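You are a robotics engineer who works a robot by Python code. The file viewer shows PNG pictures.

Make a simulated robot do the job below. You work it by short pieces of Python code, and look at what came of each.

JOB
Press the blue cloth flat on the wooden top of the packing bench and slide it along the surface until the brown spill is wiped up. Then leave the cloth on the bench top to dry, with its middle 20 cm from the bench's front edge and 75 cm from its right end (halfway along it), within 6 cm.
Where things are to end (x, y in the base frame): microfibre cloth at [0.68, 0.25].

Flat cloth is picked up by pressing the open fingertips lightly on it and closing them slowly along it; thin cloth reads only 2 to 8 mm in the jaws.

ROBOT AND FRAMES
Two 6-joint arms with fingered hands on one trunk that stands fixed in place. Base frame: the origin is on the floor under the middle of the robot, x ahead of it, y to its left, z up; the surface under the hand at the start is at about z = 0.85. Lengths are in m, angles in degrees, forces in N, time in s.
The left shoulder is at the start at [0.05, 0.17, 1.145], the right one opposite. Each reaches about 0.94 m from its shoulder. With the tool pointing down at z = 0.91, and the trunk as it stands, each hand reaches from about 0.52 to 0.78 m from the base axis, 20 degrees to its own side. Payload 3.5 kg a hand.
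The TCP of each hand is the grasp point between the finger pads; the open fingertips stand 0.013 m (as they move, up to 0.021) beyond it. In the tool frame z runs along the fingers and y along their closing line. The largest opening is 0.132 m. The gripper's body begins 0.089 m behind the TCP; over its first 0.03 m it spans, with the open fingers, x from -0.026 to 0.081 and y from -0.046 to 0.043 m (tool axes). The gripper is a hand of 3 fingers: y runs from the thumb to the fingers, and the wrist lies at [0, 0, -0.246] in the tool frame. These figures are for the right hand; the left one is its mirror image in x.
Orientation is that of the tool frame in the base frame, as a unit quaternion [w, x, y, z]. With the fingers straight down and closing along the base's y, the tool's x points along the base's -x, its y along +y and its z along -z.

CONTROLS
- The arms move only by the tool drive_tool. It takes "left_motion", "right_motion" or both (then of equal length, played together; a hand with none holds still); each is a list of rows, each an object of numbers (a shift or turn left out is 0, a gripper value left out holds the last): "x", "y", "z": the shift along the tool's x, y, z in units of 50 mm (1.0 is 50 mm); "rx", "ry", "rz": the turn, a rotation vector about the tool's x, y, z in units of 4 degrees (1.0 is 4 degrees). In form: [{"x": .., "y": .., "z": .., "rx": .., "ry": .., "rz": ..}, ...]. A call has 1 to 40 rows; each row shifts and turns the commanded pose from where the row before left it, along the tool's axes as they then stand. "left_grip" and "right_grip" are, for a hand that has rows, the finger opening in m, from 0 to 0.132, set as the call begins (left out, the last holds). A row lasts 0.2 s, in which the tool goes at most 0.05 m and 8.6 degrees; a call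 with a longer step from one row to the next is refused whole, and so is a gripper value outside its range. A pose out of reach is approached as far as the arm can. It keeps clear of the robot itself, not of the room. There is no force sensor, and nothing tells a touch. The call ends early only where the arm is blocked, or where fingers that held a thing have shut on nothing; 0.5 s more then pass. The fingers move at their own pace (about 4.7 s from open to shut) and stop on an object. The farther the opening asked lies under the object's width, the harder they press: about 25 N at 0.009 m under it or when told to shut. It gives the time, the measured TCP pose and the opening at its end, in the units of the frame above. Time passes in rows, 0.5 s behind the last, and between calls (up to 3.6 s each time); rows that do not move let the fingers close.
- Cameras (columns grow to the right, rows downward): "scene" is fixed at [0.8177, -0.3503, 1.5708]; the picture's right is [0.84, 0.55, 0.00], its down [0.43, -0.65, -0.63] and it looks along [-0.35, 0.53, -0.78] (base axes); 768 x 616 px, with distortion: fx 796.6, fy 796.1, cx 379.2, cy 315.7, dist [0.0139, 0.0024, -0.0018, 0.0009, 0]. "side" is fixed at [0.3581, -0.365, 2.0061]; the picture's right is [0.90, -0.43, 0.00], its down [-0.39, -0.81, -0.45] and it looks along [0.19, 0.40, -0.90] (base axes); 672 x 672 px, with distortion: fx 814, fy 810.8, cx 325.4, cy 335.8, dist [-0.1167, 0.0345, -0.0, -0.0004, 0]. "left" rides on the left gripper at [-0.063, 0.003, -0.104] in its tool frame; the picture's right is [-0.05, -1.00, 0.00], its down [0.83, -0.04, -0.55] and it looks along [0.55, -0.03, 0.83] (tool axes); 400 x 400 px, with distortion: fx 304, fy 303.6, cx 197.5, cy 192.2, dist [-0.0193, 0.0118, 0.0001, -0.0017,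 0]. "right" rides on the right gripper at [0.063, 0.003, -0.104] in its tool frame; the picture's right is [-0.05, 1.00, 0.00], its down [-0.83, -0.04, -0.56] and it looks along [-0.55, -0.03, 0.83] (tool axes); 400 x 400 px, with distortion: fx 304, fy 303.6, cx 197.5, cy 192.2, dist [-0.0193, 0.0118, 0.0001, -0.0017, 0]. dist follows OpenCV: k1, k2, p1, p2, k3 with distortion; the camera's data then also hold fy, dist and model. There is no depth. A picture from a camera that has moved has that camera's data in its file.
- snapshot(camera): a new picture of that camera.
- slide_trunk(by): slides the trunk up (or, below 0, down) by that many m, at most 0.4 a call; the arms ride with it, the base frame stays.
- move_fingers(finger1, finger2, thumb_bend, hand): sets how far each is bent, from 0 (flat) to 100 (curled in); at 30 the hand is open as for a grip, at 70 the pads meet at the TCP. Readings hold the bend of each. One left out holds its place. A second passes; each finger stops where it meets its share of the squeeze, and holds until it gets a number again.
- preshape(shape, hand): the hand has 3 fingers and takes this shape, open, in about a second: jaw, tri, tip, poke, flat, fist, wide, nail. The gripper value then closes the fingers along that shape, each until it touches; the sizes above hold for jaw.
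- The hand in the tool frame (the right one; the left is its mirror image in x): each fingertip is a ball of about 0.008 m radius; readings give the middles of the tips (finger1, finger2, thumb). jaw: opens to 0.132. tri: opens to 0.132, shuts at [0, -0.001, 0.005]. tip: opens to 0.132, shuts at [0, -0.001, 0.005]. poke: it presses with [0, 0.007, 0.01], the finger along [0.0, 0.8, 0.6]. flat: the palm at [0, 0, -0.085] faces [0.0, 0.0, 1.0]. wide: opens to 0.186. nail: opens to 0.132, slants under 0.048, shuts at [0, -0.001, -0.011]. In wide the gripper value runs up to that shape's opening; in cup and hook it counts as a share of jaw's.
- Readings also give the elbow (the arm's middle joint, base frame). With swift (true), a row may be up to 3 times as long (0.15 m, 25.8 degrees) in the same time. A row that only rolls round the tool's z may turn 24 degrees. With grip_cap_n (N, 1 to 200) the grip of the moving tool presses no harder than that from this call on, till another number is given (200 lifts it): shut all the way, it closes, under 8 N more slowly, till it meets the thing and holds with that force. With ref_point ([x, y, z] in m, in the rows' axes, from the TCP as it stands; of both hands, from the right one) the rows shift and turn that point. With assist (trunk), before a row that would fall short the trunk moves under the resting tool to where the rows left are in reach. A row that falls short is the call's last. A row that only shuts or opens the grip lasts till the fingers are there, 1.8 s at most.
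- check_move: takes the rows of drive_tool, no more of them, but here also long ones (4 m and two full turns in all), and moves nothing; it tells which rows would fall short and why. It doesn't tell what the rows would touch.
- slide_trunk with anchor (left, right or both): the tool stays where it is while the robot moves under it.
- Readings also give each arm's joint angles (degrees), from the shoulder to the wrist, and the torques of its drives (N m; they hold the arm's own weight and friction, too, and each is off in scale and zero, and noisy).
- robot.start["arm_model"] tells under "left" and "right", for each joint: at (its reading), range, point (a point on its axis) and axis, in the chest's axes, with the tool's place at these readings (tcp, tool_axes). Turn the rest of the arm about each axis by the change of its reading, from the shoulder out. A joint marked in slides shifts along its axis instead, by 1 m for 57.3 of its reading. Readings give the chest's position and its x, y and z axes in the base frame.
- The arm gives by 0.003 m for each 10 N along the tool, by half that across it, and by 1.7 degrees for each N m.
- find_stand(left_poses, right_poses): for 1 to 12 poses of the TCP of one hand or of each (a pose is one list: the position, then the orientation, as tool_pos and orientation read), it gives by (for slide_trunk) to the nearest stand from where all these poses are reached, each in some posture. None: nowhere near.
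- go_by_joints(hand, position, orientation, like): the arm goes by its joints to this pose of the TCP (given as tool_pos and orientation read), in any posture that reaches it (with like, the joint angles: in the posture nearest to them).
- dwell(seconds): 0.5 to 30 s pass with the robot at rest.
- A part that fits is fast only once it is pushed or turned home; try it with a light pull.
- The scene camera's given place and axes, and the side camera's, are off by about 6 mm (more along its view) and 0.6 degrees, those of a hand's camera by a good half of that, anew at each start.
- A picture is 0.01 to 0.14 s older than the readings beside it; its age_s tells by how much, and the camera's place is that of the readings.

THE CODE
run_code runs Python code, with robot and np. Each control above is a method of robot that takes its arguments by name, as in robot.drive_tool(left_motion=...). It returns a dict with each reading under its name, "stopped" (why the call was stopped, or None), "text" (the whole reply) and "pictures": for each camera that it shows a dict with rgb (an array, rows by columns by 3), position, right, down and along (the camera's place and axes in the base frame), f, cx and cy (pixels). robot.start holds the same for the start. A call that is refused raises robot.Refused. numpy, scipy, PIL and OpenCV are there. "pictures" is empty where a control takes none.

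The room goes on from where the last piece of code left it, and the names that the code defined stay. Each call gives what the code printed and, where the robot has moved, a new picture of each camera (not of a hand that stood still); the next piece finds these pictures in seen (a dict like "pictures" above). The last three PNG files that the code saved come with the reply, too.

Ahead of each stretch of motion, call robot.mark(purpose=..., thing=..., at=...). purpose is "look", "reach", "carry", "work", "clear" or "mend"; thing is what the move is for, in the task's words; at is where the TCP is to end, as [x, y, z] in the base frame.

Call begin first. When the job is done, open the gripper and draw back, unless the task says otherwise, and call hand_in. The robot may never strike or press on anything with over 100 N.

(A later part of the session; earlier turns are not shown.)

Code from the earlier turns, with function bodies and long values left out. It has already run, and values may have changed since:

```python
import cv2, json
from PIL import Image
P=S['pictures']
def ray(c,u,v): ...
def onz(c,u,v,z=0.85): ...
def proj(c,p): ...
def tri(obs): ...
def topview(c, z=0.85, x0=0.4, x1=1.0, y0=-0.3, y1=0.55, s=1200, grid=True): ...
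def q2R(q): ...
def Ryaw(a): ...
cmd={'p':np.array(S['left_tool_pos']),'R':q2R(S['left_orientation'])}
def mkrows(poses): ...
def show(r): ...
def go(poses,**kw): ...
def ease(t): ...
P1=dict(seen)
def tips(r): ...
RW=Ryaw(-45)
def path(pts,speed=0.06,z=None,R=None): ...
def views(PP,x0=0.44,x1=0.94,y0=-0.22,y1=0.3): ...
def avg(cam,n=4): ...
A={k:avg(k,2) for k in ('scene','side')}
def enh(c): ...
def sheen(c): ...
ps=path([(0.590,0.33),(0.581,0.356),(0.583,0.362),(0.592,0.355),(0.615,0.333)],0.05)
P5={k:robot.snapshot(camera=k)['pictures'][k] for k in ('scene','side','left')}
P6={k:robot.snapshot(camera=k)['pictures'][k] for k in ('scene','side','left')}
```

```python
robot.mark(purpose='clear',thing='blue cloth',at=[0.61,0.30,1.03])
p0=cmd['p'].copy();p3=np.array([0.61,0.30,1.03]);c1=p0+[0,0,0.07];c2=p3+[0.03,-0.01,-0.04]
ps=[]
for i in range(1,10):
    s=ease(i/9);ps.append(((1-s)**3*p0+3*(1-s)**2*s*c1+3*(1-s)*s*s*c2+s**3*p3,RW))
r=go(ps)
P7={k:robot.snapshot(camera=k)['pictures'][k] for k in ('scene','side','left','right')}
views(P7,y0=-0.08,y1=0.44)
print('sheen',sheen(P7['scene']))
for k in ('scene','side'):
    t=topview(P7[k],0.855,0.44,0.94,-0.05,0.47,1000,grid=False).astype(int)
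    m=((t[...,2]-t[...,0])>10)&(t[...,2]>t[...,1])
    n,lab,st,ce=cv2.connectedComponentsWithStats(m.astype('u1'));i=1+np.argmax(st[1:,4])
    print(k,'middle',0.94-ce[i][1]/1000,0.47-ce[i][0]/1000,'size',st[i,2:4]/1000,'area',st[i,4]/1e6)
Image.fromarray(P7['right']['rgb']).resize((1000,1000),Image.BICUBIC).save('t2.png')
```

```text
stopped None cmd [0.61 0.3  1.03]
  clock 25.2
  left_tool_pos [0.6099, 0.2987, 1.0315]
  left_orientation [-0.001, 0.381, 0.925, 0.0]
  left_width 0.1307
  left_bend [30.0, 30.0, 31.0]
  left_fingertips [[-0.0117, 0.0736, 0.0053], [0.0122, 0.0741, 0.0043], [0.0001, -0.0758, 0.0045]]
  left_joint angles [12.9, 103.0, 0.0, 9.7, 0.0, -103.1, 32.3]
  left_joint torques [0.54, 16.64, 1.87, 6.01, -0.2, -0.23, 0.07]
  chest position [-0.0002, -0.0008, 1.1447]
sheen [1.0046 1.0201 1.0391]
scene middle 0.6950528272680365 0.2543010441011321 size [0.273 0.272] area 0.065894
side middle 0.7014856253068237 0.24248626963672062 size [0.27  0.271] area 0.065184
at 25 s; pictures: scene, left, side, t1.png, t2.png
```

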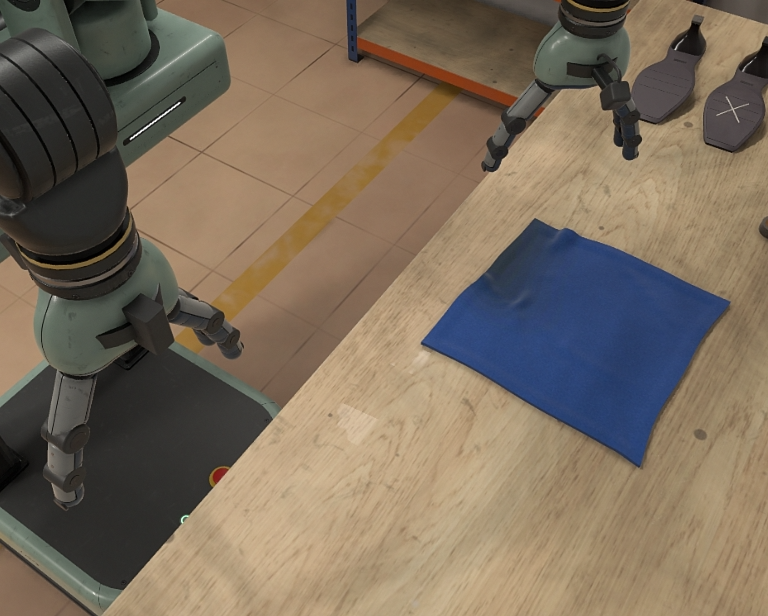

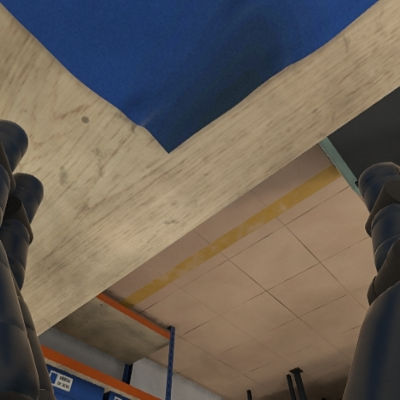

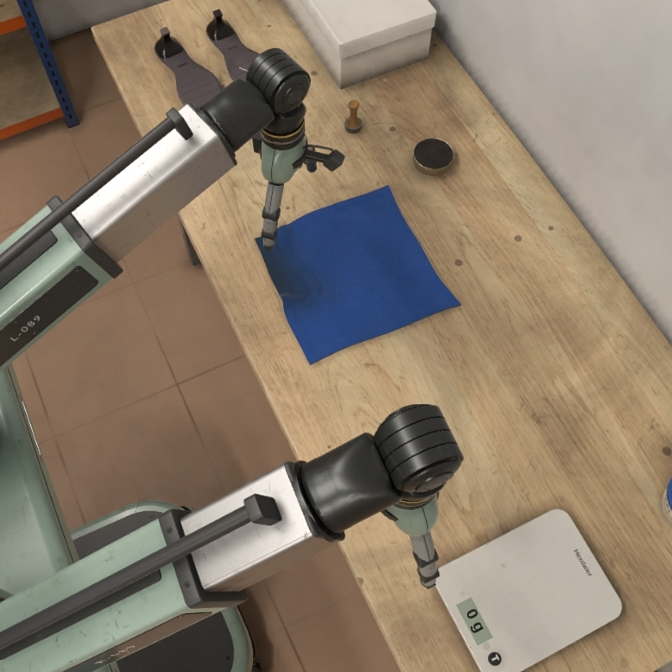

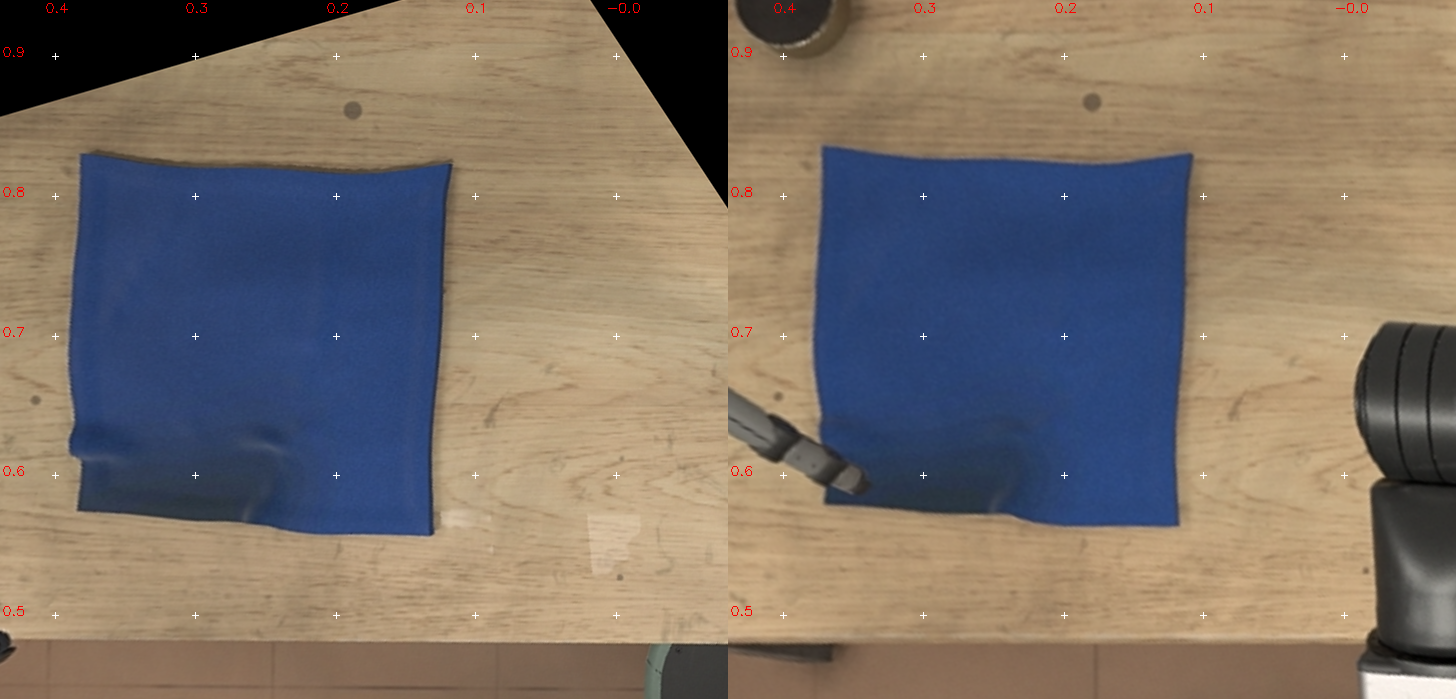

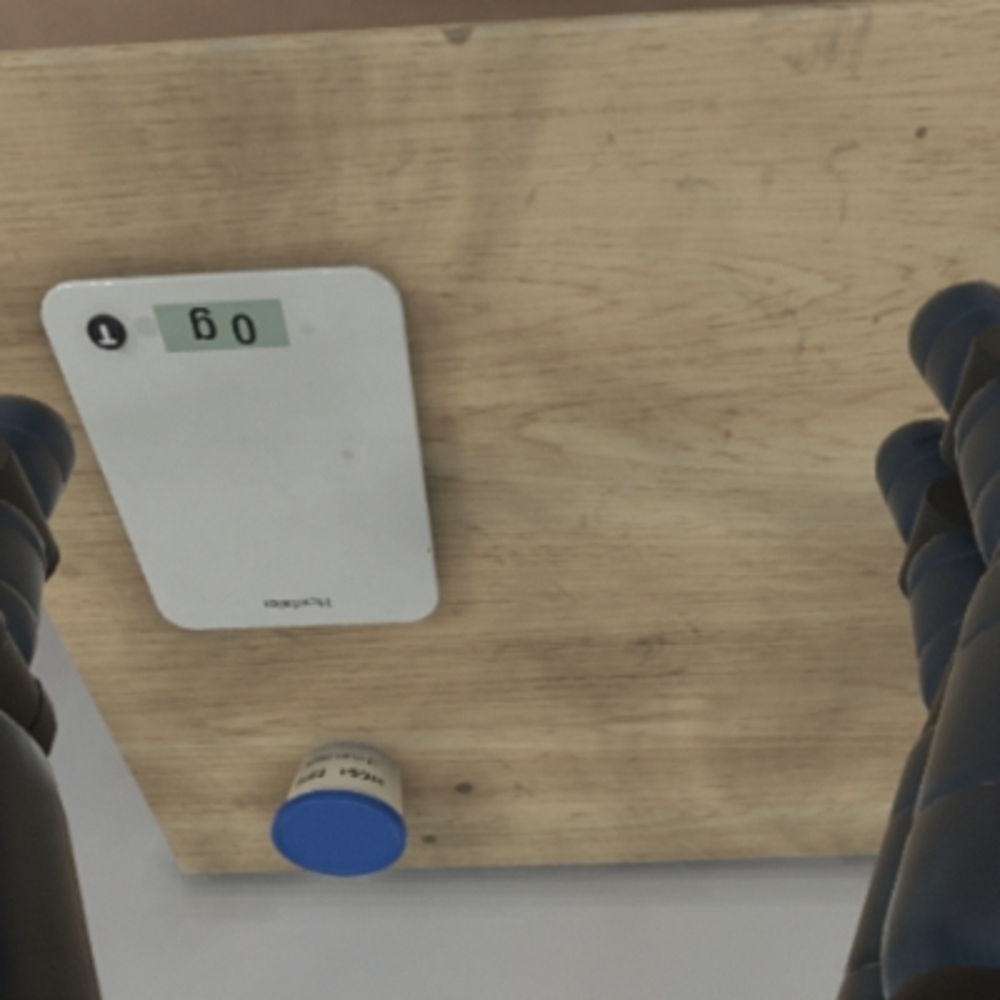

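```python
out=[]
for k in ('scene','side'):
    f=[cv2.GaussianBlur(topview(X[k],0.853,0.44,0.70,-0.10,0.50,2000,grid=False).astype('f4'),(0,0),4) for X in (P,P7)]
    l=[np.log((a[...,2]+1)/(a[...,0]+1)) for a in f];d=l[1]-l[0];d-=np.median(d[330:420,100:700])
    print(k,'puddle change',d[240:300,900:980].mean(),'track beside puddle',d[200:340,760:800].mean(),'track front',d[310:380,200:740].min())
    out.append(np.clip(128+d*1000,0,255).astype('u1'))
Image.fromarray(np.vstack(out)).save('t1.png')
```

```text
scene puddle change 0.3439403 track beside puddle 0.012368789 track front -0.30184698
side puddle change 0.37919572 track beside puddle 0.033481054 track front -0.012970194
at 25 s; pictures: t1.png
```

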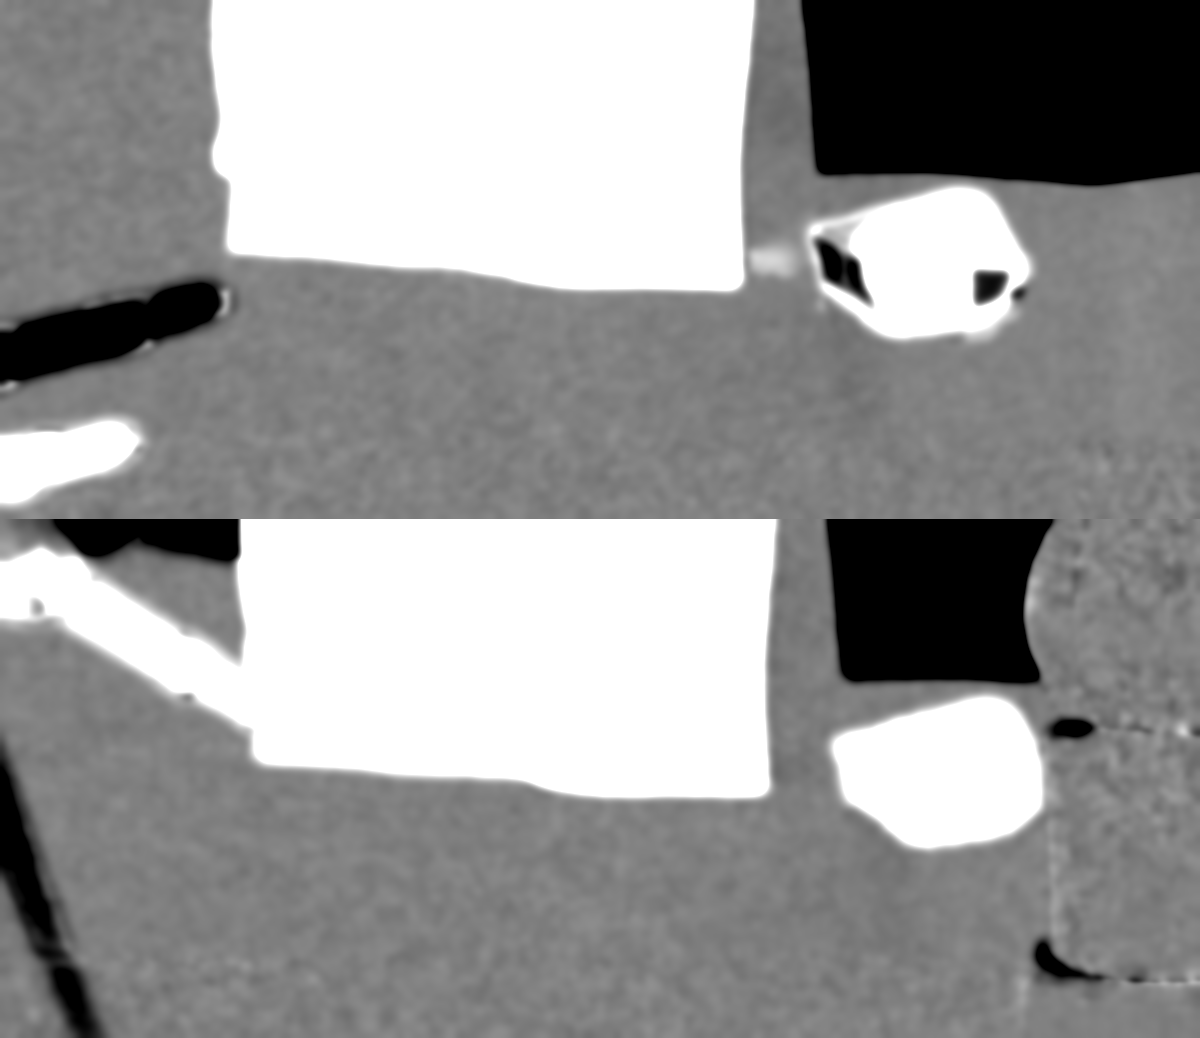

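Request:
hand_in()

```text
Handed in.
```

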